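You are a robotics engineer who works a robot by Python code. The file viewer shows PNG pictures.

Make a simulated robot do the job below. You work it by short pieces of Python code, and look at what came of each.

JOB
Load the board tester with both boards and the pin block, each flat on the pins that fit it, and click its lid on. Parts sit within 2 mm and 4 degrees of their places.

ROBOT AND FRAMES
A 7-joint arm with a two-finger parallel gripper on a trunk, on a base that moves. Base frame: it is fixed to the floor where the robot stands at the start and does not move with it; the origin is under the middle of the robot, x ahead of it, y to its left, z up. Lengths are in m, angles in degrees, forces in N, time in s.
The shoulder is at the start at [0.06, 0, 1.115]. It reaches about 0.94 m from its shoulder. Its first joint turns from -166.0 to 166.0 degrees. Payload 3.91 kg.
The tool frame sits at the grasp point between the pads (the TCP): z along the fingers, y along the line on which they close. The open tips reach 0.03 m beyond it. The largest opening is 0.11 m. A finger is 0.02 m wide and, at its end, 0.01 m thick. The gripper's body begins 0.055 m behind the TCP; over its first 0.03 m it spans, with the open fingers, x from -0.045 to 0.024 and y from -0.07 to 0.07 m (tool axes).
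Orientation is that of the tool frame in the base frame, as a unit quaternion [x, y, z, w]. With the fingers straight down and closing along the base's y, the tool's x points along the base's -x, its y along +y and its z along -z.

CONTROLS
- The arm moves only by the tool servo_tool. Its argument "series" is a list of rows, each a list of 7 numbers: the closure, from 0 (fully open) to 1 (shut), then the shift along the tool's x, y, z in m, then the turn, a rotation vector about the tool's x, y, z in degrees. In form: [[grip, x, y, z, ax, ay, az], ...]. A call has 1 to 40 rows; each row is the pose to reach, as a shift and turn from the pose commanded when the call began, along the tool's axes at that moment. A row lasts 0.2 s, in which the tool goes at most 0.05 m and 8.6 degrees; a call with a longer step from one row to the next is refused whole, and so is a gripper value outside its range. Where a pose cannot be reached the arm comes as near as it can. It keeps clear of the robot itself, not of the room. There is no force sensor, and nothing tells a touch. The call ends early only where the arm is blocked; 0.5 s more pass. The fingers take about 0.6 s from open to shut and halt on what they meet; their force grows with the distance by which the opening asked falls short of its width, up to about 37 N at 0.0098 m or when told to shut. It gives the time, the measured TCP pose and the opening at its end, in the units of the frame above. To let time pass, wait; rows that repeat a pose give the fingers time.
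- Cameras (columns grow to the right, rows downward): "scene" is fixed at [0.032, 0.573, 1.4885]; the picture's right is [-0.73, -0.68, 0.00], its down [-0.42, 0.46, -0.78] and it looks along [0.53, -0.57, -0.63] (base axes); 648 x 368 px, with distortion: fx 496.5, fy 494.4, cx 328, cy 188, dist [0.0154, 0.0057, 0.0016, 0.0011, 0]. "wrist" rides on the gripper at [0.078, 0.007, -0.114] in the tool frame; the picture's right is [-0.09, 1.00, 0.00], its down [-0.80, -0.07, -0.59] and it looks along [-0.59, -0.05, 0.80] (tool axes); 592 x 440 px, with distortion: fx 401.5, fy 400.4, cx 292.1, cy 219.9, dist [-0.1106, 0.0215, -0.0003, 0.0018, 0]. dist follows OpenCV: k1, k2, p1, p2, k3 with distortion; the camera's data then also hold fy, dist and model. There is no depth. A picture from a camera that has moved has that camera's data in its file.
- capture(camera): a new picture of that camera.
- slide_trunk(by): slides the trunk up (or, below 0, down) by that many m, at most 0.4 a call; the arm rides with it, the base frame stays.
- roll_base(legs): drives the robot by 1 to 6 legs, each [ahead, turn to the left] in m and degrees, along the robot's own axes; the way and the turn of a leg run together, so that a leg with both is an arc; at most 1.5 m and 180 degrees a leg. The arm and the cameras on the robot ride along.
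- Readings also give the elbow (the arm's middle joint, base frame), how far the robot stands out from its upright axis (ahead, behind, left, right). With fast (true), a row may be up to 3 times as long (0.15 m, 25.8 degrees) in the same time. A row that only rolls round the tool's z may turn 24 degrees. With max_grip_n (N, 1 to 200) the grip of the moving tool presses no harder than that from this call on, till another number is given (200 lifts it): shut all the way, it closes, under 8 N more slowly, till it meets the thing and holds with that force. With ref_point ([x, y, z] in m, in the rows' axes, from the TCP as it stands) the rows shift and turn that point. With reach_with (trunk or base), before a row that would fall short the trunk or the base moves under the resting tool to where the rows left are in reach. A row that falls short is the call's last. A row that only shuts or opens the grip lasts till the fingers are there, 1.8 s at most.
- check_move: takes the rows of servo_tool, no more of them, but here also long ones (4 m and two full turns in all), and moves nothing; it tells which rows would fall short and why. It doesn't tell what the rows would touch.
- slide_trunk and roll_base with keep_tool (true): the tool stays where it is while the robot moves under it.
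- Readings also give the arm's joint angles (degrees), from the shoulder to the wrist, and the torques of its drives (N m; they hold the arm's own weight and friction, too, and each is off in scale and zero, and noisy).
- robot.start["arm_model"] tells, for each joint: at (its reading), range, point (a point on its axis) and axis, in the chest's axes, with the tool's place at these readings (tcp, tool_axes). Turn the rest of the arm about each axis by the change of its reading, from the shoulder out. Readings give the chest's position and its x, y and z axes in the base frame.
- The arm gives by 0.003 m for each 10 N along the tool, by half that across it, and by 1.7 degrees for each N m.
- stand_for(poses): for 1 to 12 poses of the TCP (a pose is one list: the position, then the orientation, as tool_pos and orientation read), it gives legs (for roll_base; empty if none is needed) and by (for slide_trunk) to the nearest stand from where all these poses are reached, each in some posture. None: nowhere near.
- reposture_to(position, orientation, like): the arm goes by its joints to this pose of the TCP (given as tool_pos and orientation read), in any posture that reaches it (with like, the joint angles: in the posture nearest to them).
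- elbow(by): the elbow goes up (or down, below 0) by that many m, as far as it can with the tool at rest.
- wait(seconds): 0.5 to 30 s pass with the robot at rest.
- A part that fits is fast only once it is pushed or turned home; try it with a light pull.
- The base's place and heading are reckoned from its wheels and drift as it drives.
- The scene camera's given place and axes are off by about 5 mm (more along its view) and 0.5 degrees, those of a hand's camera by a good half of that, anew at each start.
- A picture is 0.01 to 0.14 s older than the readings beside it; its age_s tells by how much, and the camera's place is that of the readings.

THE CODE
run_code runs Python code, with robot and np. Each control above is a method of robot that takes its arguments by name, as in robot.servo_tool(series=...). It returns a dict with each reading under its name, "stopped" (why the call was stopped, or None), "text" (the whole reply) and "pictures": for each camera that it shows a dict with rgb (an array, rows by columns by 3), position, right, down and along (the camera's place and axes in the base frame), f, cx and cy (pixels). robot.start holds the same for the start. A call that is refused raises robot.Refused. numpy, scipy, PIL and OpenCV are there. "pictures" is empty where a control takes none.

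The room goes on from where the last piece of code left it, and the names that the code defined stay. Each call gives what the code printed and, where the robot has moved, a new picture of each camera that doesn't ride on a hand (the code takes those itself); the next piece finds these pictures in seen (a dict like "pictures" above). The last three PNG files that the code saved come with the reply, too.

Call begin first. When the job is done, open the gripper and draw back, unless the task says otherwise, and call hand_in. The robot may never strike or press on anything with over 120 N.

Request:
begin()

```text
The code runs in /workdir/runs/start0.
time: 0.0
tool_pos: [0.423, -0.2139, 1.0993]
orientation: [0.0, 1.0, 0.0, 0.0]
grip_width: 0.1099
joint angles: [24.9, 12.0, -6.2, 114.0, 1.6, 54.1, -31.9]
joint torques: [0.37, -13.24, -0.27, -6.67, -0.03, 0.12, -0.03]
elbow: [0.1634, -0.0517, 1.4777]
trunk travel left (down, up): [-0.56, 0.05]
robot x, y, heading: [-0.0029, -0.003, 0.0]
stands out: [0.481, 0.25, 0.258, 0.283]
chest position: [-0.0, -0.0005, 1.1149]
chest axes: [[1.0, 0.0, 0.0], [0.0, 1.0, 0.0], [0.0, 0.0, 1.0]]
at 0 s; pictures: scene
```

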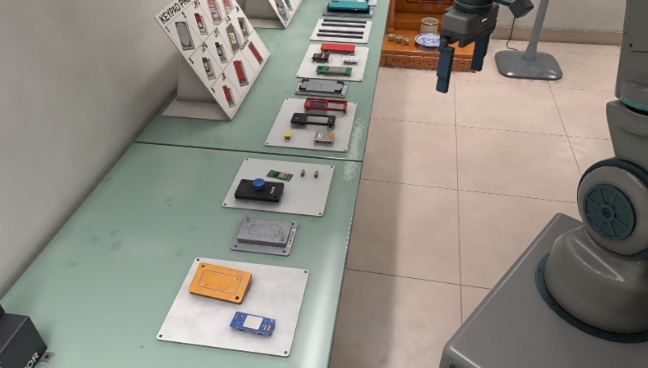

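```python
import json
from PIL import Image
for k,v in robot.start.items():
    if k!='pictures': print(k, v)
r=robot.capture(camera='wrist')
print(r['text'])
p=r['pictures']['wrist']
print({k:v for k,v in p.items() if k!='rgb'})
Image.fromarray(p['rgb']).save('w.png')
s=robot.capture(camera='scene')['pictures']['scene']
print({k:v for k,v in s.items() if k!='rgb'})
Image.fromarray(s['rgb']).resize((1944,1104),Image.LANCZOS).save('s.png')
```

```text
stopped None
text time: 0.0
tool_pos: [0.423, -0.2139, 1.0993]
orientation: [0.0, 1.0, 0.0, 0.0]
grip_width: 0.1099
joint angles: [24.9, 12.0, -6.2, 114.0, 1.6, 54.1, -31.9]
joint torques: [0.37, -13.24, -0.27, -6.67, -0.03, 0.12, -0.03]
elbow: [0.1634, -0.0517, 1.4777]
trunk travel left (down, up): [-0.56, 0.05]
robot x, y, heading: [-0.0029, -0.003, 0.0]
stands out: [0.481, 0.25, 0.258, 0.283]
chest position: [-0.0, -0.0005, 1.1149]
chest axes: [[1.0, 0.0, 0.0], [0.0, 1.0, 0.0], [0.0, 0.0, 1.0]]
time 0.0
tool_pos [0.423, -0.2139, 1.0993]
orientation [0.0, 1.0, 0.0, 0.0]
grip_width 0.1099
joint angles [24.9, 12.0, -6.2, 114.0, 1.6, 54.1, -31.9]
joint torques [0.37, -13.24, -0.27, -6.67, -0.03, 0.12, -0.03]
elbow [0.1634, -0.0517, 1.4777]
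trunk travel left (down, up) [-0.56, 0.05]
robot x, y, heading [-0.0029, -0.003, 0.0]
stands out [0.481, 0.25, 0.258, 0.283]
chest position [-0.0, -0.0005, 1.1149]
chest axes [[1.0, 0.0, 0.0], [0.0, 1.0, 0.0], [0.0, 0.0, 1.0]]
arm_model {'at': [24.93, 12.0, -6.19, 114.0, 1.58, 54.08, -31.91], 'range': [[-164.0, 164.0], [-84.0, 118.0], [-147.0, 147.0], [2.0, 147.0], [-164.0, 164.0], [-115.0, 115.0], [-172.0, 172.0]], 'point': [[0.06, 0.0, -0.1599], [0.06, 0.0, 0.0001], [0.0815, -0.01, 0.1116], [0.1632, -0.0525, 0.364], [0.2596, -0.1113, 0.3289], [0.4232, -0.2132, 0.1892], [0.4232, -0.2132, 0.1192]], 'axis': [[0.0, 0.0, -1.0], [0.4215, 0.9068, 0.0], [0.1885, -0.0877, 0.9782], [0.5147, 0.8571, -0.0224], [0.6875, -0.4282, -0.5866], [0.5286, 0.8488, 0.0], [0.0001, -0.0001, -1.0]], 'slides': [False, False, False, False, False, False, False], 'tcp': [0.4232, -0.2132, -0.0158], 'tool_axes': [[-1.0, 0.0, -0.0001], [0.0, 1.0, -0.0001], [0.0001, -0.0001, -1.0]]}
taken
{'position': array([ 0.3445, -0.2061,  1.2137]), 'right': array([ 8.93e-02,  9.96e-01, -2.00e-04]), 'down': array([ 0.8003, -0.0717,  0.5953]), 'along': array([ 0.5929, -0.0533, -0.8035]), 'f': 401.5, 'cx': 292.1, 'cy': 219.9, 'fy': 400.4, 'dist': array([-0.1106,  0.0215, -0.0003,  0.0018,  0.    ]), 'model': 'radial', 'age_s': 0.029}
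{'position': array([0.032 , 0.573 , 1.4885]), 'right': array([-0.735 , -0.6781,  0.    ]), 'down': array([-0.424 ,  0.4596, -0.7803]), 'along': array([ 0.5291, -0.5735, -0.6254]), 'f': 496.5, 'cx': 328.0, 'cy': 188.0, 'fy': 494.4, 'dist': array([0.0154, 0.0057, 0.0016, 0.0011, 0.    ]), 'model': 'radial', 'age_s': 0.083}
at 0 s; pictures: w.png, s.png
```

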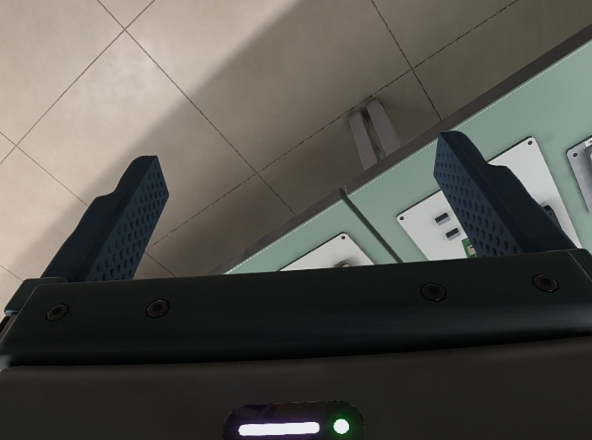

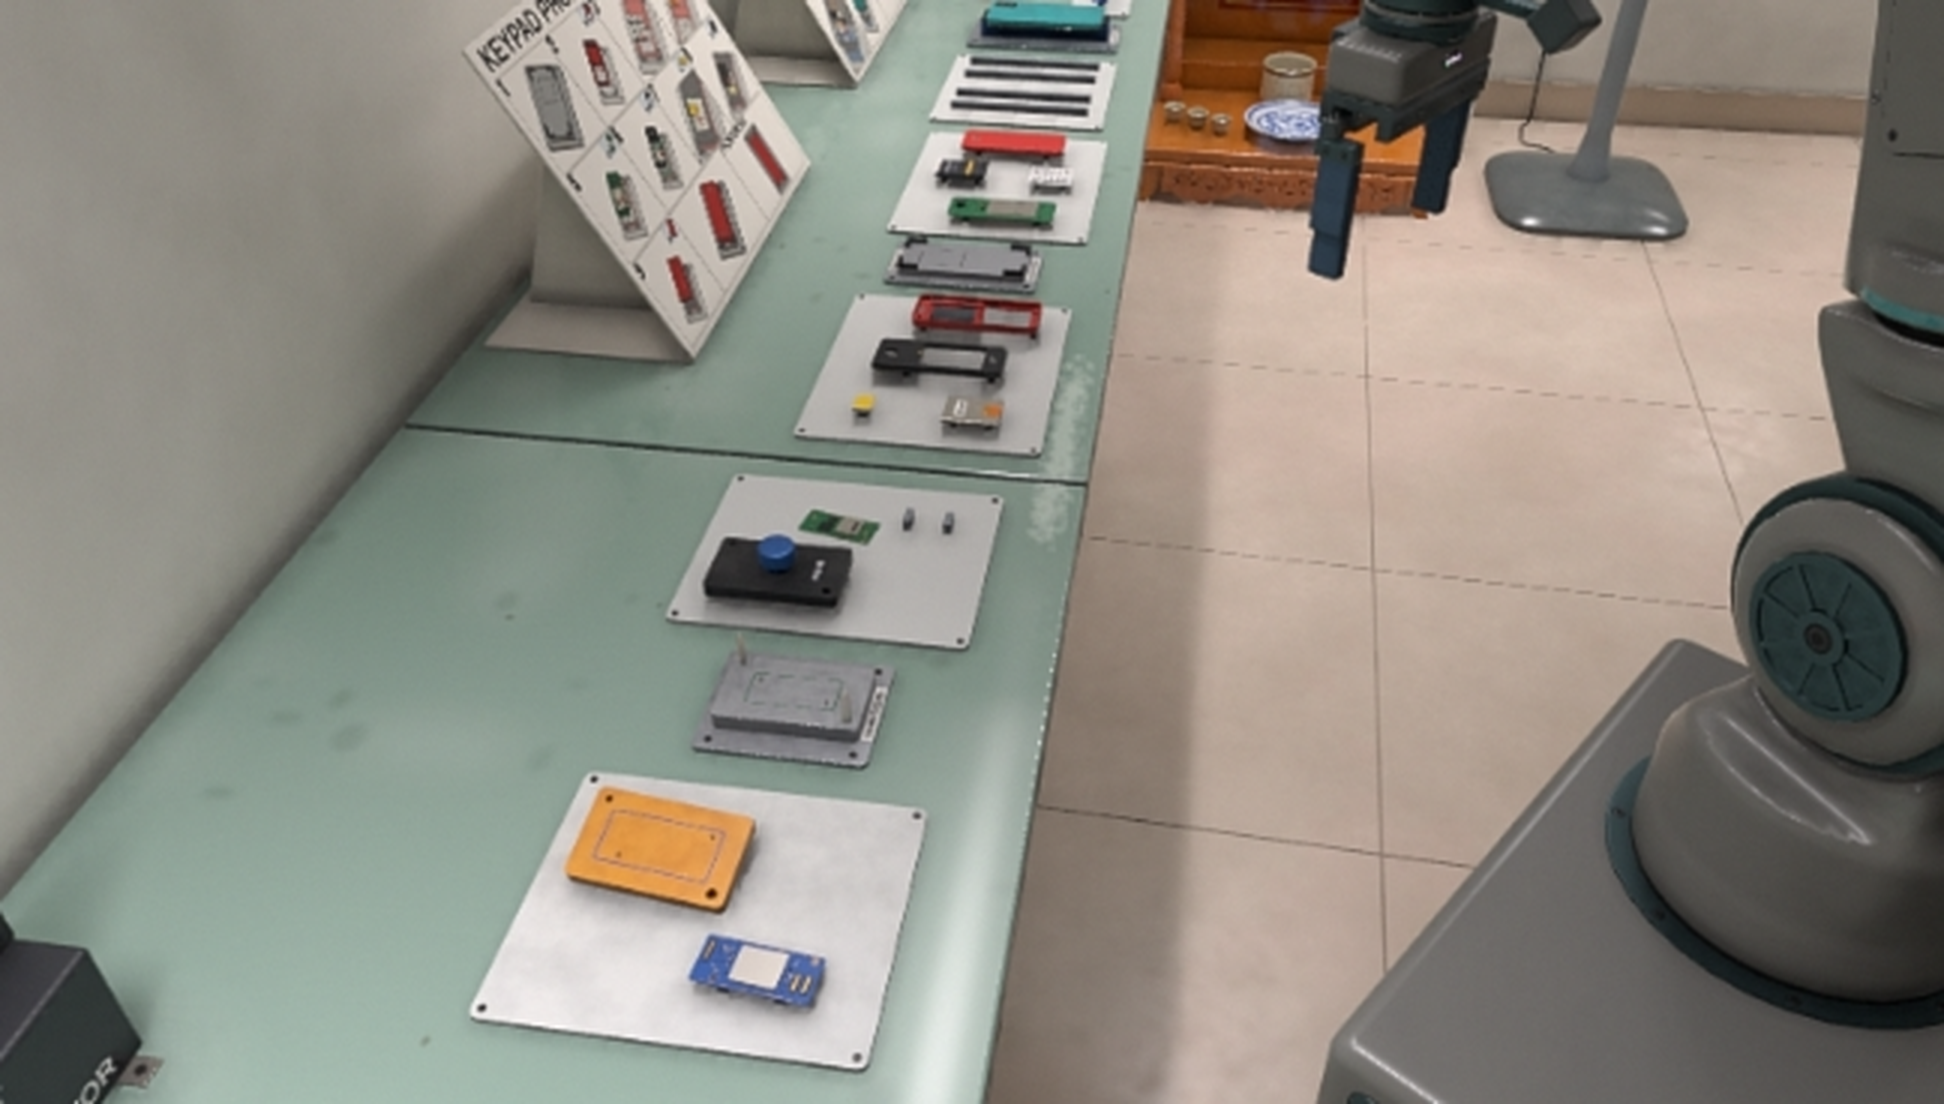

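```python
import cv2
from scipy.spatial.transform import Rotation as Rot
def K(p): return np.array([[p['f'],0,p['cx']],[0,p.get('fy',p['f']),p['cy']],[0,0,1.]])
def Rc(p):
    M=np.array([p['right'],p['down'],p['along']]).T
    u,_,vt=np.linalg.svd(M); return u@vt
def ray(p,uv):
    n=cv2.undistortPointsIter(np.array(uv,float).reshape(-1,1,2),K(p),np.array(p['dist']),None,None,(3,50,1e-9)).reshape(-1,2)
    d=np.c_[n,np.ones(len(n))]@Rc(p).T
    return d/np.linalg.norm(d,axis=1,keepdims=True)
def onz(p,uv,z):
    d=ray(p,uv); o=np.array(p['position']); return o+d*((z-o[2])/d[:,2:3])
def proj(p,X):
    X=(np.array(X,float).reshape(-1,3)-p['position'])@Rc(p)
    return cv2.projectPoints(X,np.zeros(3),np.zeros(3),K(p),np.array(p['dist']))[0].reshape(-1,2)
def tri(obs):
    A=np.zeros((3,3));b=np.zeros(3)
    for p,uv in obs:
        d=ray(p,uv)[0];M=np.eye(3)-np.outer(d,d);A+=M;b+=M@p['position']
    X=np.linalg.solve(A,b)
    return X,[np.round(proj(p,X)[0]-uv,2) for p,uv in obs]
def crop(p,box,sc,name,grid=True):
    x0,y0,x1,y1=box
    im=cv2.resize(p['rgb'][y0:y1,x0:x1],None,fx=sc,fy=sc,interpolation=cv2.INTER_CUBIC).copy()
    if grid:
        st=10 if sc>=5 else 20
        for x in range((x0//st+1)*st,x1,st):
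            X=int((x-x0+.5)*sc); cv2.line(im,(X,0),(X,8),(255,255,0),1); cv2.putText(im,str(x),(X-12,20),0,0.38,(255,255,0),1)
        for y in range((y0//st+1)*st,y1,st):
            Y=int((y-y0+.5)*sc); cv2.line(im,(0,Y),(8,Y),(255,255,0),1); cv2.putText(im,str(y),(10,Y+4),0,0.38,(255,255,0),1)
    if name: Image.fromarray(im).save(name)
    return im
np.set_printoptions(precision=4,suppress=True,linewidth=150)
crop(s,(205,145,345,270),8,'a.png')
crop(s,(150,245,320,365),7,'b.png')
s0=s;w0=p
print(tri([(s,(331.6,166.6)),(p,(401.5,217.5))]))
print(tri([(s,(320.3,213.5)),(p,(530,142))]))
```

```text
(array([ 0.6411, -0.0995,  0.8234]), [array([0.08, 0.1 ]), array([0.04, 0.24])])
(array([0.5487, 0.0357, 0.8254]), [array([0.01, 0.01]), array([0.01, 0.04])])
at 0 s; pictures: a.png, b.png
```

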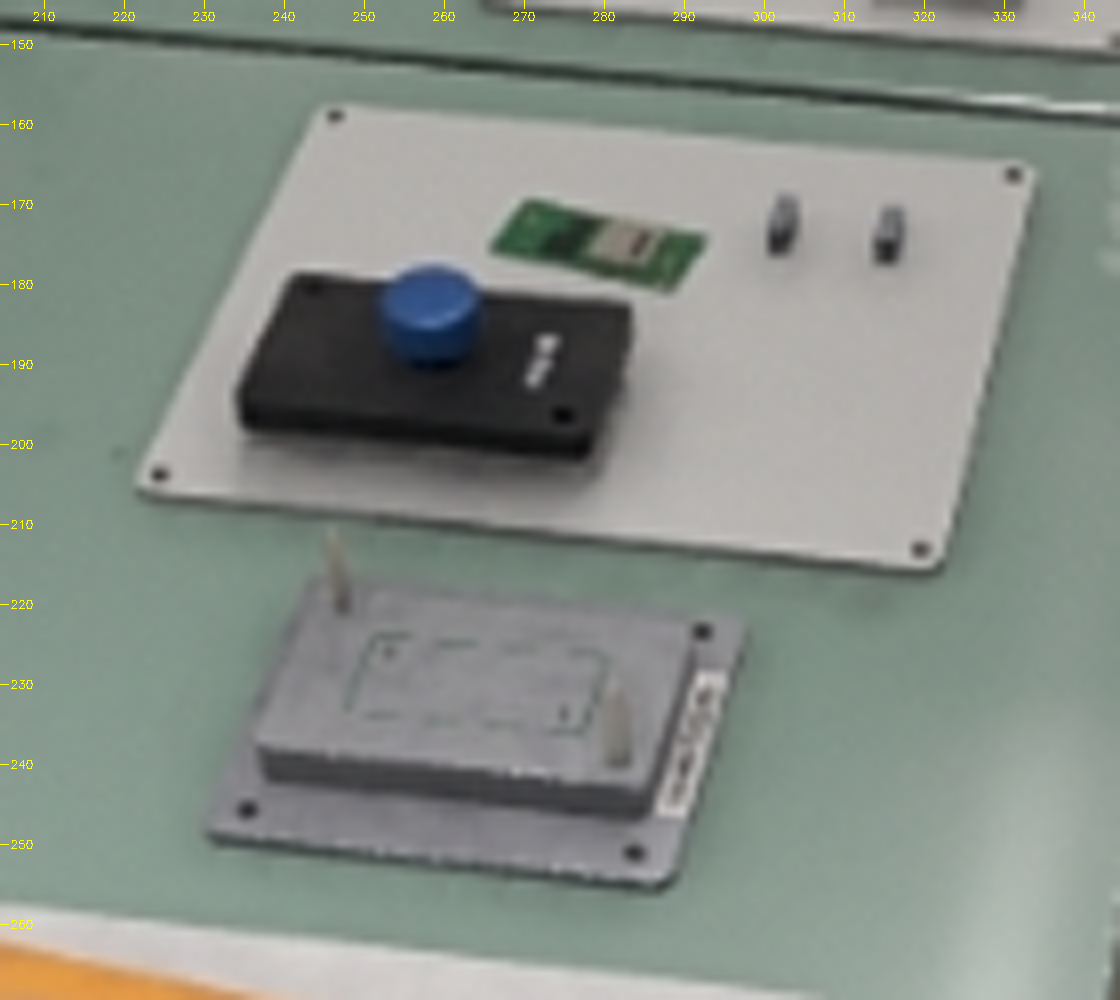

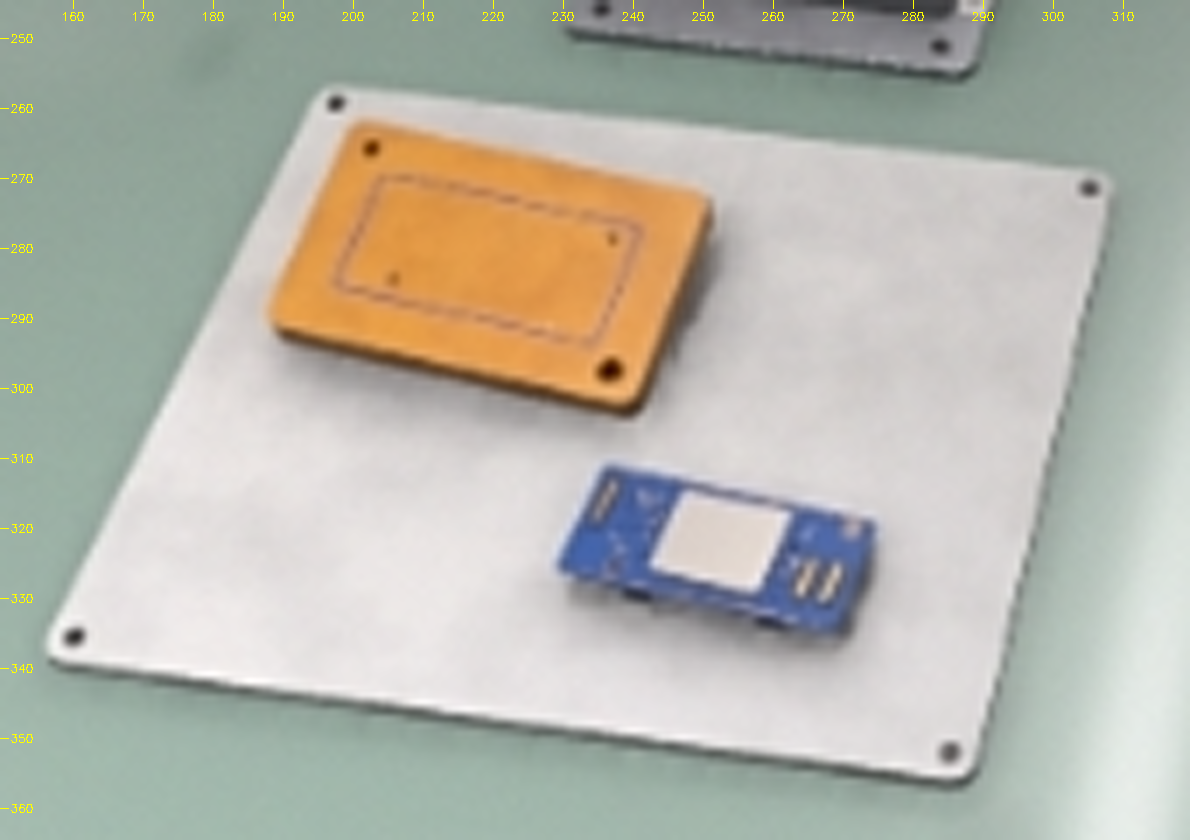

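```python
zt=0.824
for n,uv,z in [('trayA',[(246,158.6),(331,166),(319.5,212.8),(224,203.5)],zt),('trayB',[(197,259),(305,271),(285,351.7),(160,335.3)],zt),
  ('fix base',[(292,223),(283.5,250.7),(235,245.3)],zt+.002),('fix top',[(236.5,237.5),(286,243),(247,220.5),(281.5,239.5),(253,226),(274.7,233.5)],zt+.016),
  ('green',[(270.5,169),(293,173.5),(288,181),(265.5,175.5)],zt+.001),('lid',[(241.5,178.5),(283.5,182),(278,198.5),(234,194.5),(243.5,180),(274.6,196)],zt+.02),
  ('block',[(199.5,261.5),(251.5,271.5),(240.5,302),(187,290),(202.3,265.4),(236.2,297)],zt+.016),('blue',[(235.5,310.5),(275,318.5),(269.5,335),(229,326)],zt+.012)]:
    X=onz(s0,uv,z);print(n);print(X, np.linalg.norm(np.diff(X,axis=0),axis=1))
```

```text
trayA
[[ 0.8077  0.0119  0.824 ]
 [ 0.6435 -0.0999  0.824 ]
 [ 0.5524  0.0341  0.824 ]
 [ 0.717   0.1464  0.824 ]] [0.1986 0.162  0.1992]
trayB
[[0.6288 0.2765 0.824 ]
 [0.4644 0.1644 0.824 ]
 [0.3728 0.2997 0.824 ]
 [0.5372 0.4113 0.824 ]] [0.1991 0.1634 0.1988]
fix base
[[0.5697 0.0942 0.826 ]
 [0.5271 0.1572 0.826 ]
 [0.6038 0.2089 0.826 ]] [0.0761 0.0924]
fix top
[[0.6056 0.2018 0.84  ]
 [0.5275 0.1495 0.84  ]
 [0.6274 0.1582 0.84  ]
 [0.5403 0.1488 0.84  ]
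 [0.6069 0.1606 0.84  ]
 [0.5613 0.1465 0.84  ]] [0.094  0.1002 0.0876 0.0677 0.0478]
green
[[ 0.7347  0.0017  0.825 ]
 [ 0.6855 -0.0208  0.825 ]
 [ 0.6739  0.0055  0.825 ]
 [ 0.7248  0.0255  0.825 ]] [0.0541 0.0288 0.0547]
lid
[[0.7346 0.0828 0.844 ]
 [0.66   0.0306 0.844 ]
 [0.6285 0.0755 0.844 ]
 [0.704  0.1277 0.844 ]
 [0.7274 0.0833 0.844 ]
 [0.6395 0.0748 0.844 ]] [0.091  0.0549 0.0918 0.0502 0.0884]
block
[[0.6063 0.2842 0.84  ]
 [0.521  0.2375 0.84  ]
 [0.4839 0.2923 0.84  ]
 [0.5686 0.3364 0.84  ]
 [0.595  0.2864 0.84  ]
 [0.4971 0.2905 0.84  ]] [0.0972 0.0661 0.0955 0.0565 0.0981]
blue
[[0.4794 0.3068 0.836 ]
 [0.4214 0.2744 0.836 ]
 [0.4051 0.3007 0.836 ]
 [0.4637 0.3324 0.836 ]] [0.0665 0.031  0.0666]
at 0 s; pictures: none, as the robot has not moved
```

```python
import pickle
R0=np.diag([-1.,1,-1])
def Rz(a): return Rot.from_euler('z',a,degrees=True).as_matrix()
def RT(yaw,tilt=0,roll=0):
    return Rz(yaw)@R0@Rot.from_euler('y',tilt,degrees=True).as_matrix()@Rot.from_euler('x',roll,degrees=True).as_matrix()
class S: pass
S.pos=np.array(robot.start['tool_pos']); S.R=Rot.from_quat(robot.start['orientation']).as_matrix()
S.cp=S.pos.copy(); S.cR=S.R.copy(); S.g=0.; S.r=robot.start
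def upd(r):
    S.r=r; S.pos=np.array(r['tool_pos']); S.R=Rot.from_quat(r['orientation']).as_matrix()
def rows_for(way,step=0.03,ang=6,hold=0):
    rows=[];p0,Ra=S.cp,S.cR; g0=S.g
    for p1,Rb,g in way:
        p1=np.array(p1,float)
        rv=Rot.from_matrix(Ra.T@Rb).as_rotvec()
        n=max(1,int(np.ceil(max(np.linalg.norm(p1-p0)/step,np.degrees(np.linalg.norm(rv))/ang)-1e-6)))
        for i in range(1,n+1):
            t=i/n; p=p0+(p1-p0)*t; R=Ra@Rot.from_rotvec(rv*t).as_matrix()
            rows.append([float(g0+(g-g0)*t)]+list(map(float,S.cR.T@(p-S.cp)))+list(map(float,Rot.from_matrix(S.cR.T@R).as_rotvec(degrees=True))))
        p0,Ra,g0=p1,Rb,g
    rows+= [rows[-1]]*hold
    return rows
def path(way,step=0.03,ang=6,hold=0,quiet=False,**kw):
    rows=rows_for(way,step,ang,hold)
    assert len(rows)<=40,len(rows)
    r=robot.servo_tool(series=rows,**kw); upd(r)
    S.cp=np.array(way[-1][0],float);S.cR=way[-1][1];S.g=way[-1][2]
    if r['stopped']: print('STOPPED',r['stopped'],r['text'])
    e=S.pos-S.cp; er=Rot.from_matrix(S.R@S.cR.T).as_rotvec(degrees=True)
    if not quiet: print('t',r['time'],'pos',S.pos,'err mm',np.round(e*1e3,1),'rot',np.round(er,2),'w',r['grip_width'])
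    return r
def go(p=None,R=None,g=None,**kw):
    return path([(S.cp if p is None else p,S.cR if R is None else R,S.g if g is None else g)],**kw)
pics={}
def snap(name,save=None,sc=2):
    r=robot.capture(camera='wrist'); p=r['pictures']['wrist']
    p['tp']=S.pos.copy();p['tR']=S.R.copy();p['cp']=S.cp.copy();p['cR']=S.cR.copy();p['w']=S.r['grip_width']
    pics[name]=p
    if save: crop(p,(0,0,592,300),sc,save)
    return p
YAW=34.3
U=Rz(YAW)[:,0];V=Rz(YAW)[:,1];Z=np.array([0,0,1.])
FC=np.array([0.585,0.153,0.84])
camT=np.array([0.078,0.007,-0.114])
print(robot.check_move(series=rows_for([(FC+Z*0.2,RT(YAW),0)]))['text'])
r=go(FC+Z*0.2+U*0.06,RT(YAW))
print(r['text'], r['pictures'].keys())
snap('o1','a.png');
```

```text
every row is in reach
t 3.7 pos [0.6343 0.1878 1.0378] err mm [-0.3  1.  -2.2] rot [-0.03  0.11  0.14] w 0.1099
time: 3.7
tool_pos: [0.6343, 0.1878, 1.0378]
orientation: [-0.296, 0.955, 0.0, -0.001]
grip_width: 0.1099
joint angles: [-11.9, 41.7, 10.2, 76.9, -7.6, 62.3, -11.2]
joint torques: [0.61, -23.1, 0.73, -6.95, 0.03, 0.02, -0.05]
elbow: [0.3336, 0.066, 1.3747]
joints allow a turn about the tool's z of: [220.0, -190.0]
trunk travel left (down, up): [-0.56, 0.05]
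robot x, y, heading: [-0.0029, -0.003, 0.0]
stands out: [0.689, 0.25, 0.258, 0.258]
chest position: [-0.0002, -0.0006, 1.1149]
chest axes: [[1.0, 0.0001, 0.0002], [-0.0001, 1.0, 0.0002], [-0.0002, -0.0002, 1.0]] dict_keys([])
at 4 s; pictures: scene, a.png
```

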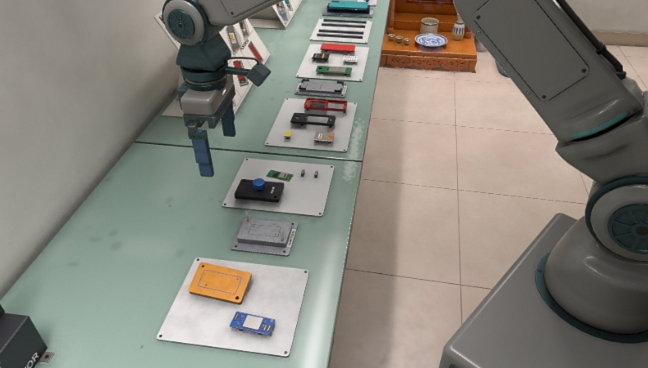

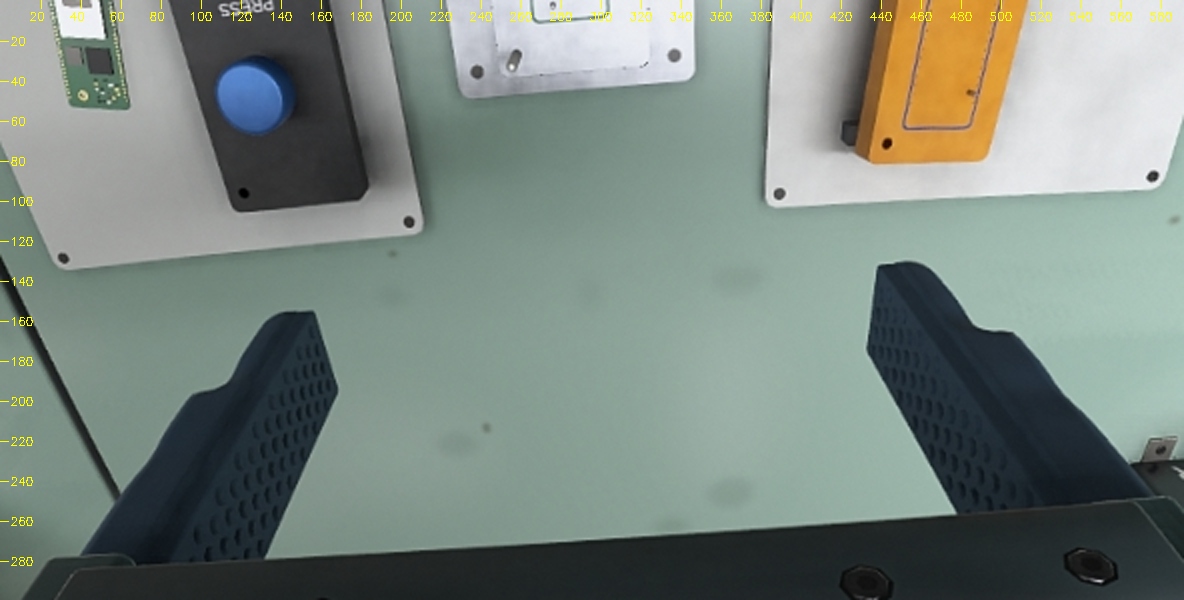

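```python
camR=R0.T@Rc(w0)   # camera axes in the tool frame
def lookpose(X,R,d,uv=(292,140)):
    v=np.array([(uv[0]-292.1)/401.5,(uv[1]-219.9)/400.4,1]);v/=np.linalg.norm(v)
    c=np.array(X)-d*(R@camR@v)
    return c-R@camT
p=lookpose(FC,RT(YAW),0.30);print(p)
go(p,RT(YAW)); snap('o2','a.png')
p=lookpose(FC,RT(YAW),0.21);print(p)
go(p,RT(YAW)); snap('f1','b.png')
crop(pics['f1'],(200,30,400,240),5,'c.png');
```

```text
[0.5416 0.1289 0.9973]
t 5.0 pos [0.5425 0.1308 0.9981] err mm [0.9 1.9 0.8] rot [ 0.03 -0.11 -0.  ] w 0.1099
[0.5751 0.1476 0.9159]
t 6.1 pos [0.5784 0.1476 0.9155] err mm [ 3.3  0.  -0.4] rot [-0.03  0.11  0.14] w 0.1099
at 6 s; pictures: scene, a.png, b.png, c.png
```

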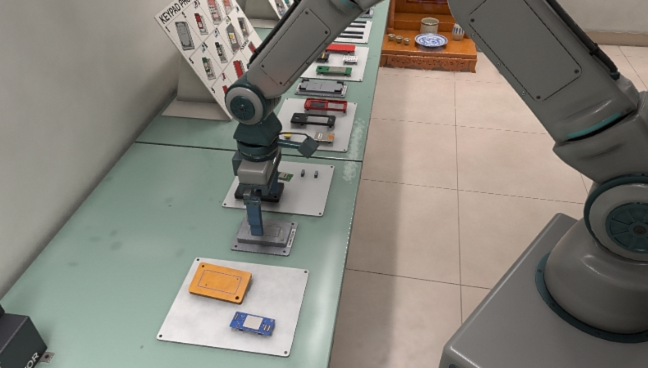

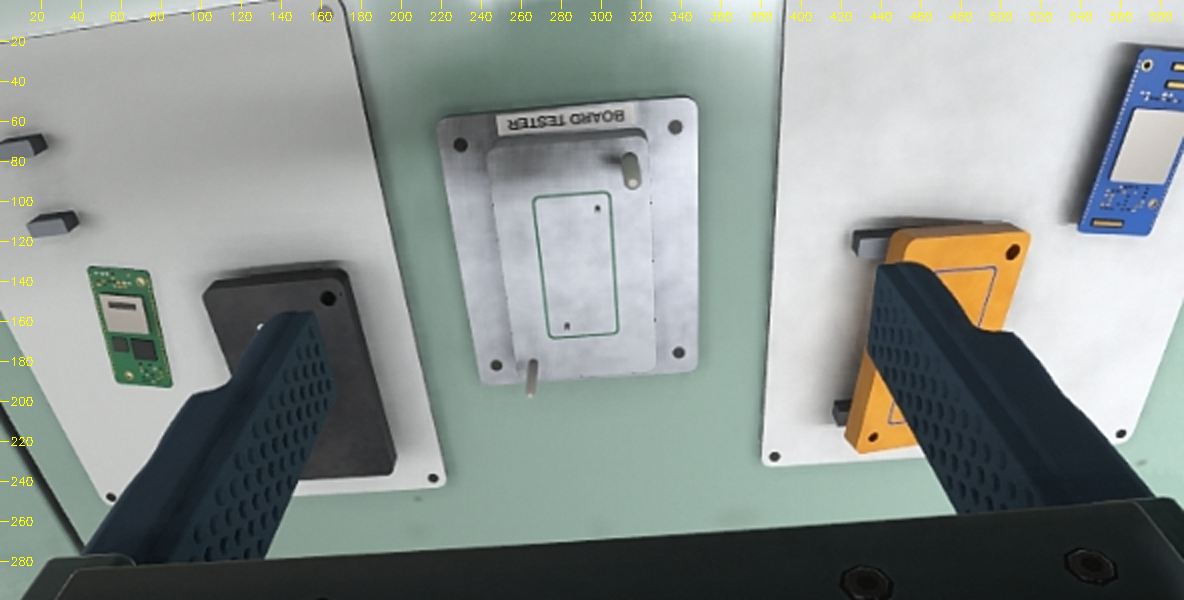

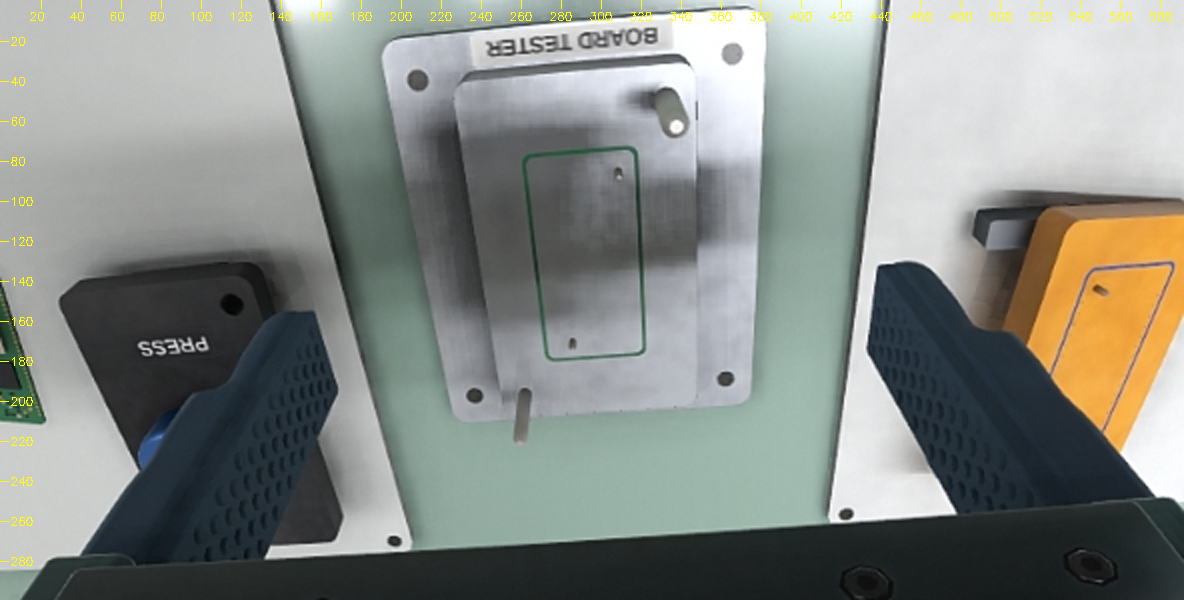

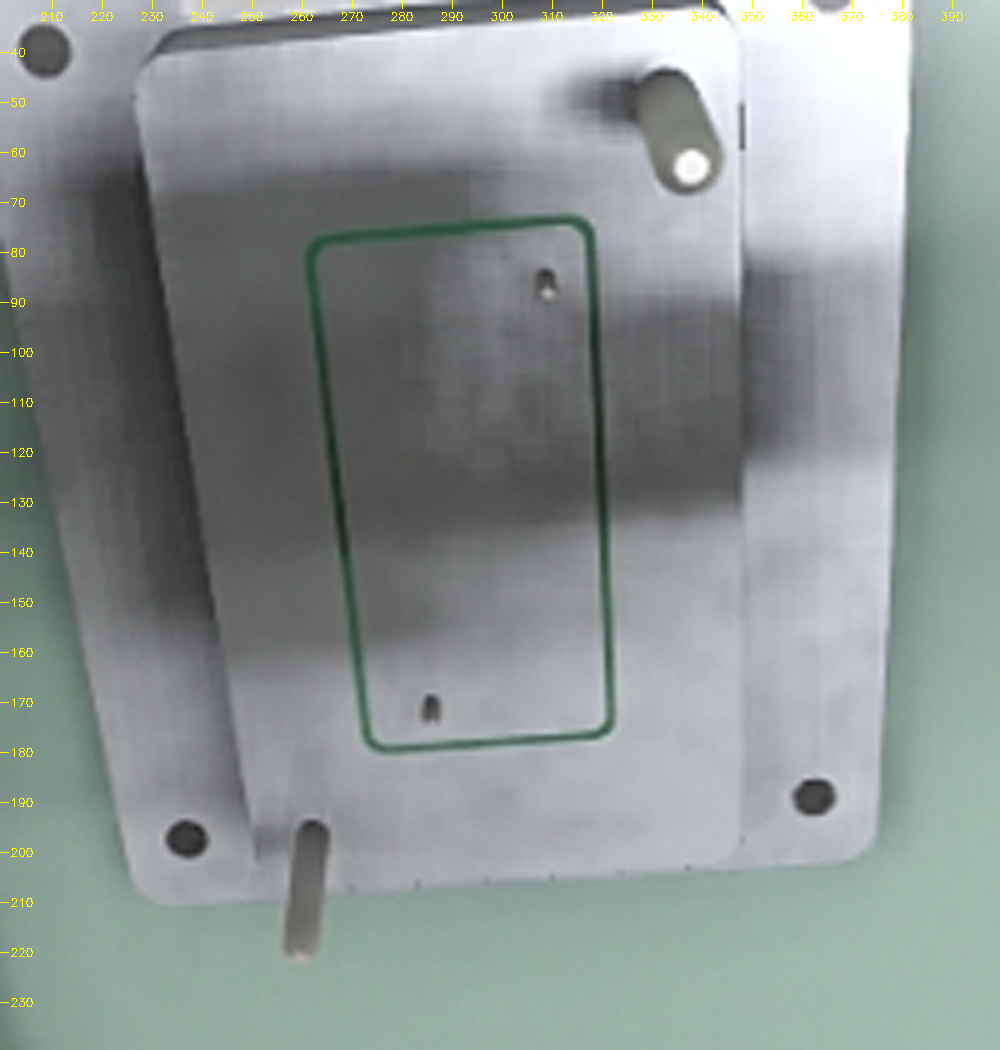

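```python
def view(name,X,R,d,uv=(292,140),lift=0.0,zmin=0.915):
    p=lookpose(X,R,d,uv)
    while p[2]<zmin:
        d+=0.005;p=lookpose(X,R,d,uv)
    go(p,R,hold=1)
    return snap(name)
GC=np.array([0.705,0.003,0.825]);LC=np.array([0.682,0.079,0.844]);BC=np.array([0.545,0.288,0.84]);BL=np.array([0.442,0.304,0.836])
view('l1',LC,RT(YAW),0.22); view('g1',GC,RT(YAW),0.22)
go(S.cp+Z*0.02)
view('k1',BC,RT(YAW),0.22); view('b1',BL,RT(YAW),0.21)
def mosaic(ims,name,cols=2):
    h=max(i.shape[0] for i in ims);w=max(i.shape[1] for i in ims)
    rows=(len(ims)+cols-1)//cols
    M=np.zeros((rows*h,cols*w,3),np.uint8)
    for k,i in enumerate(ims): M[k//cols*h:k//cols*h+i.shape[0],k%cols*w:k%cols*w+i.shape[1]]=i
    Image.fromarray(M).save(name)
mosaic([crop(pics[n],(200,30,390,250),4,None) for n in ['l1','k1']],'a.png')
mosaic([crop(pics[n],(230,60,360,220),6,None) for n in ['g1','b1']],'b.png')
```

```text
t 7.7 pos [0.6675 0.0705 0.928 ] err mm [-0.9 -1.  -1. ] rot [-0.03  0.11 -0.  ] w 0.1099
t 8.9 pos [ 0.6894 -0.0071  0.919 ] err mm [ 1.7 -0.5 -0. ] rot [ 0.  0. -0.] w 0.1099
t 9.5 pos [ 0.6874 -0.0071  0.9395] err mm [-0.3 -0.5  0.5] rot [-0.03  0.11 -0.  ] w 0.1099
t 12.3 pos [0.5312 0.2793 0.9233] err mm [-0.2 -1.2 -1.7] rot [-0.14  0.08 -0.  ] w 0.1099
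t 13.7 pos [0.4305 0.3005 0.9166] err mm [0.2 3.  0.1] rot [ 0.  0. -0.] w 0.1099
at 14 s; pictures: scene, a.png, b.png
```

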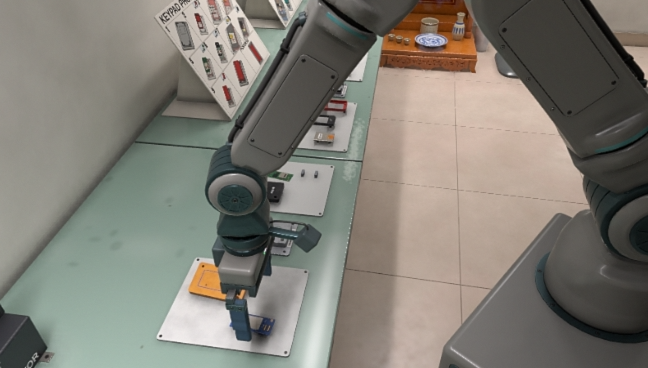

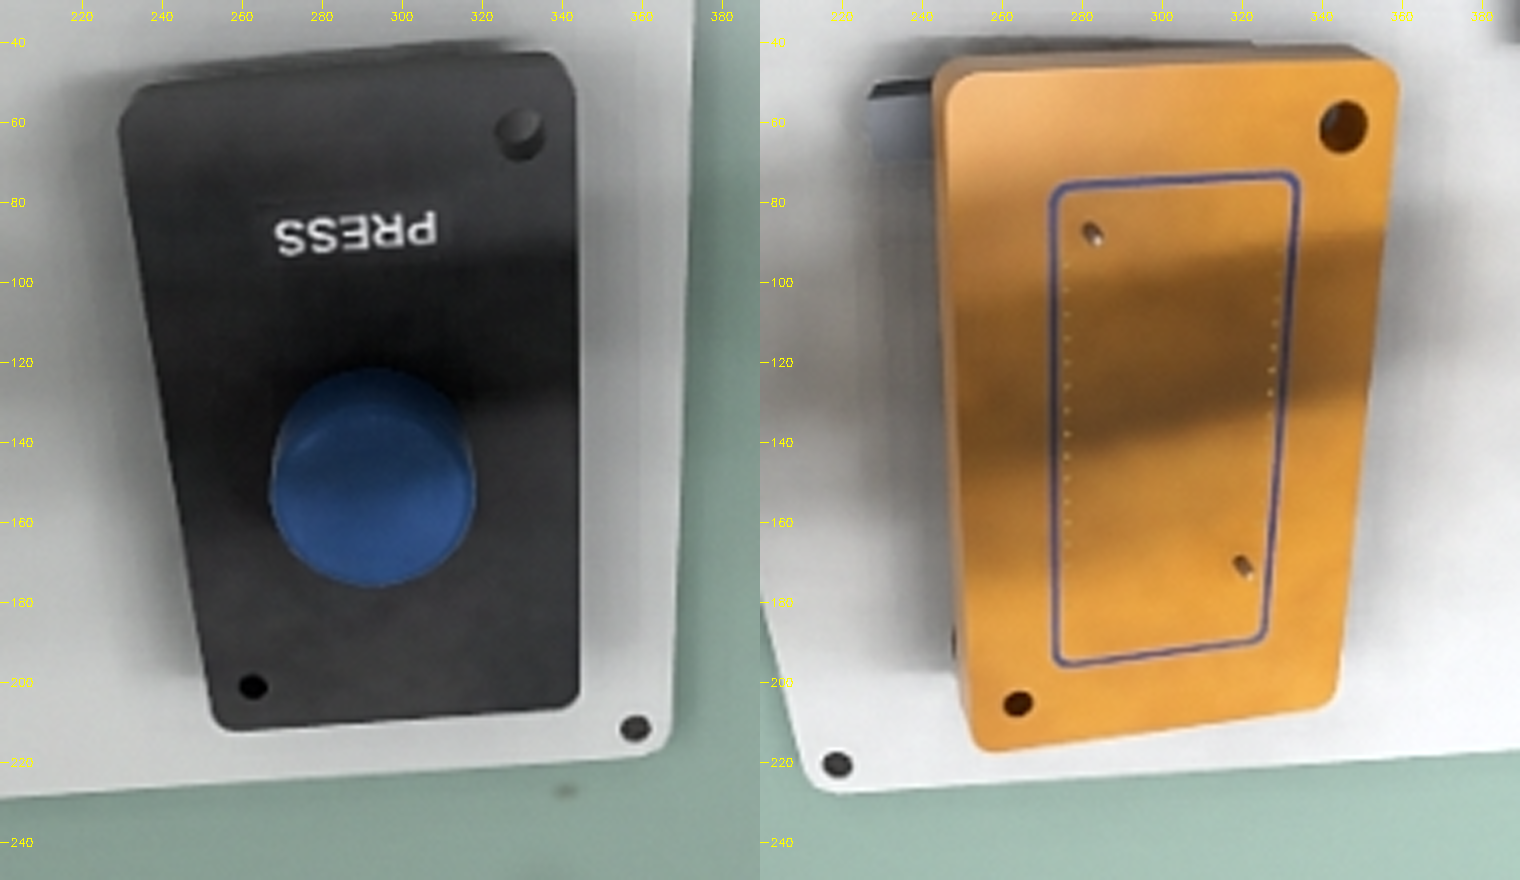

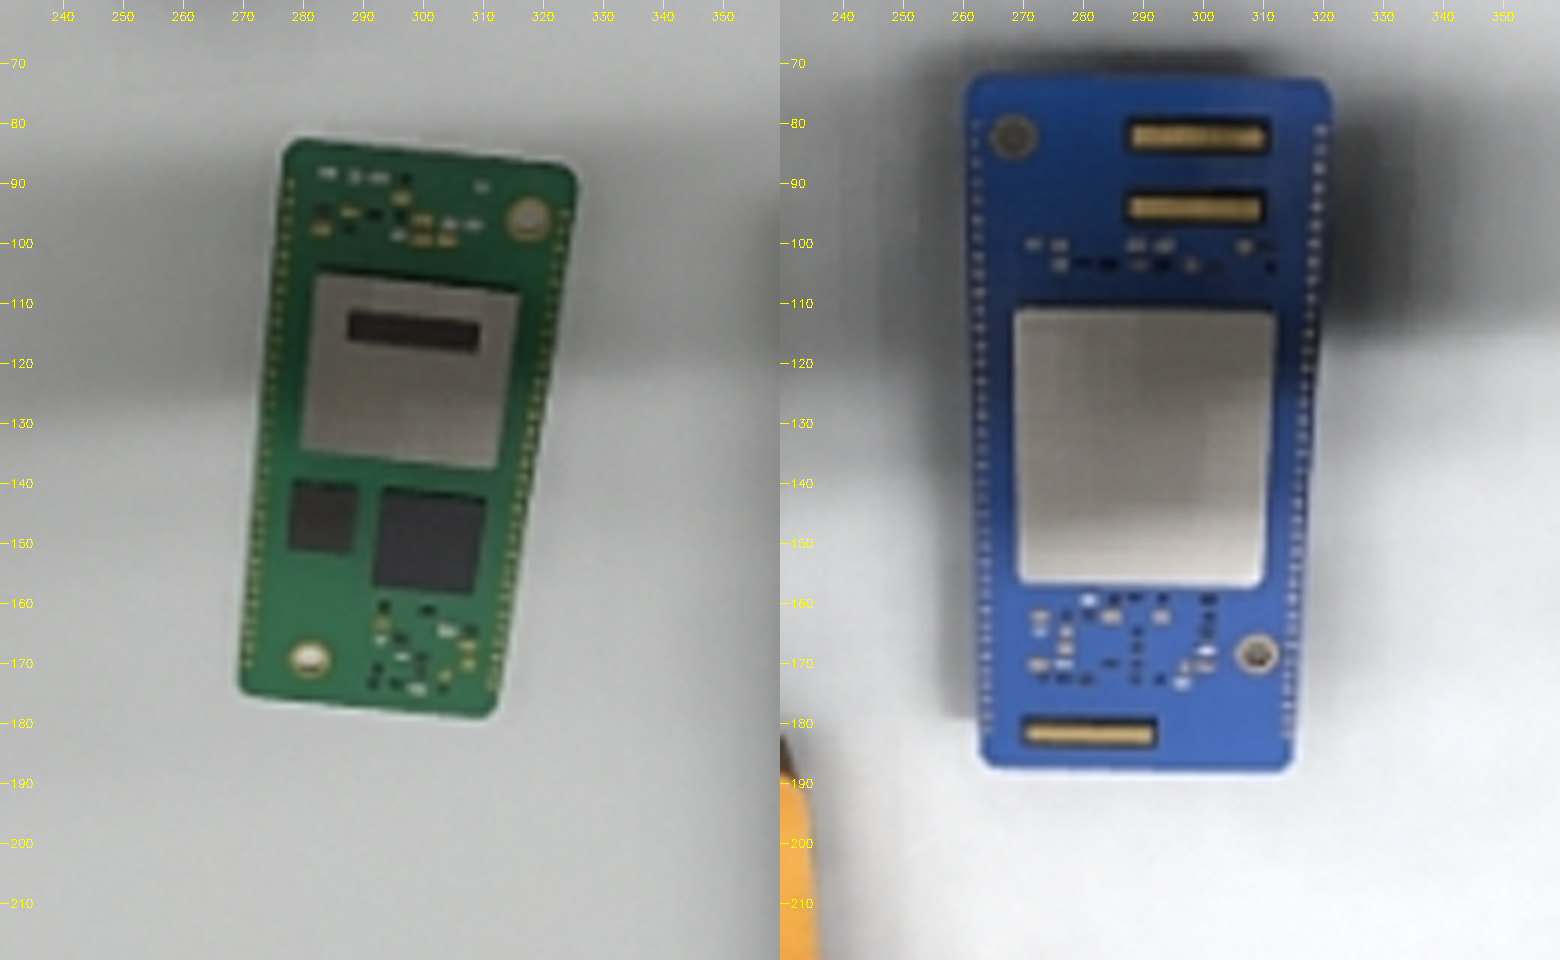

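```python
for n in ['o1','o2','f1','l1','g1','k1','b1']:
    p=pics[n]; Rt=Rc(p)@camR.T
    print(n,np.round((p['tp']-p['cp'])*1e3,1),np.round((p['position']-Rt@camT-p['cp'])*1e3,1),np.round(Rot.from_matrix(Rt@p['cR'].T).as_rotvec(degrees=True),2),p['age_s'])
go(S.cp+Z*0.04)
cal=[(0,0,0,0.25,(292,140)),(35,0,0,0.23,(292,130)),(70,0,0,0.23,(292,130)),(30,-20,0,0.24,(292,150)),(0,-25,0,0.22,(292,150)),(-35,-15,0,0.24,(292,140)),(-70,0,0,0.23,(292,130)),(-35,0,0,0.23,(292,130)),(0,15,0,0.26,(292,130)),(0,0,15,0.24,(292,130)),(0,0,-15,0.24,(292,130)),(0,-10,0,0.34,(292,110))]
for i,(dy,t,ro,d,uv) in enumerate(cal):
    R=RT(YAW+dy,t,ro)
    c=robot.check_move(series=rows_for([(lookpose(FC,R,d,uv),R,0)]))['text']
    if 'every row' not in c: print(i,c);continue
    view('c%d'%i,FC,R,d,uv,zmin=0.925+0.001*abs(ro))
mosaic([pics['c%d'%i]['rgb'][:290] for i in range(len(cal)) if 'c%d'%i in pics],'a.png',3)
```

```text
o1 [-0.3  1.  -2.2] [-1.7  0.8 -0.7] [-0.06  0.22  0.2 ] 0.016
o2 [0.9 1.9 0.8] [-1.2  1.3  1.4] [ 0.16 -0.01  0.09] 0.039
f1 [ 3.3  0.  -0.4] [ 2.5 -1.4  1. ] [-0.1   0.11  0.14] 0.035
l1 [-0.9 -1.  -1. ] [-0.8 -2.7 -0.1] [0.03 0.14 0.14] 0.029
g1 [ 1.7 -0.5 -0. ] [-0.1 -1.5  0.4] [-0.04  0.03  0.06] 0.025
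k1 [-0.2 -1.2 -1.7] [ 0.2 -0.8 -0.8] [-0.08  0.09  0.1 ] 0.046
b1 [0.2 3.  0.1] [-0.7  1.5  0.7] [ 0.01  0.11 -0.05] 0.041
t 14.5 pos [0.4304 0.2982 0.9566] err mm [0.1 0.7 0.1] rot [ 0.  0. -0.] w 0.1099
t 16.4 pos [0.5598 0.1401 0.9532] err mm [-0.4  0.8  1.1] rot [0.08 0.14 0.14] w 0.1099
t 18.2 pos [0.5802 0.1394 0.9369] err mm [ 1.7 -0.3  0.6] rot [ 0.16 -0.03  0.24] w 0.1099
t 19.7 pos [0.5875 0.1395 0.9344] err mm [ 0.2  1.1 -1.9] rot [-0.18  0.14  0.24] w 0.1099
t 21.9 pos [0.5555 0.0949 0.9273] err mm [ 1.5 -0.4 -0.6] rot [ 0.05  0.04 -0.01] w 0.1099
t 23.8 pos [0.5195 0.1134 0.9245] err mm [-0.4  1.1 -0.5] rot [-0.01  0.09  0.02] w 0.1099
t 25.9 pos [0.5346 0.1568 0.9347] err mm [-0.6  1.   1.3] rot [ 0.01  0.3  -0.22] w 0.1099
t 27.7 pos [0.575  0.1629 0.9356] err mm [ 1.1  0.2 -0.7] rot [ 0.15 -0.29 -0.3 ] w 0.1099
t 29.3 pos [0.5706 0.1554 0.9369] err mm [0.3 0.8 0.6] rot [0.23 0.11 0.01] w 0.1099
t 31.4 pos [0.589  0.1589 0.9675] err mm [0.4 0.4 1. ] rot [-0.1   0.13 -0.02] w 0.1099
t 33.0 pos [0.5537 0.1665 0.9428] err mm [0.5 0.1 1.4] rot [-0.13 -0.08  0.19] w 0.1099
t 34.6 pos [0.5861 0.123  0.9417] err mm [ 2.2  1.7 -0.6] rot [0.13 0.09 0.08] w 0.1099
t 36.0 pos [0.5172 0.1115 1.0292] err mm [-0.3 -0.4 -3. ] rot [ 0.2  -0.14  0.03] w 0.1099
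at 36 s; pictures: scene, a.png
```

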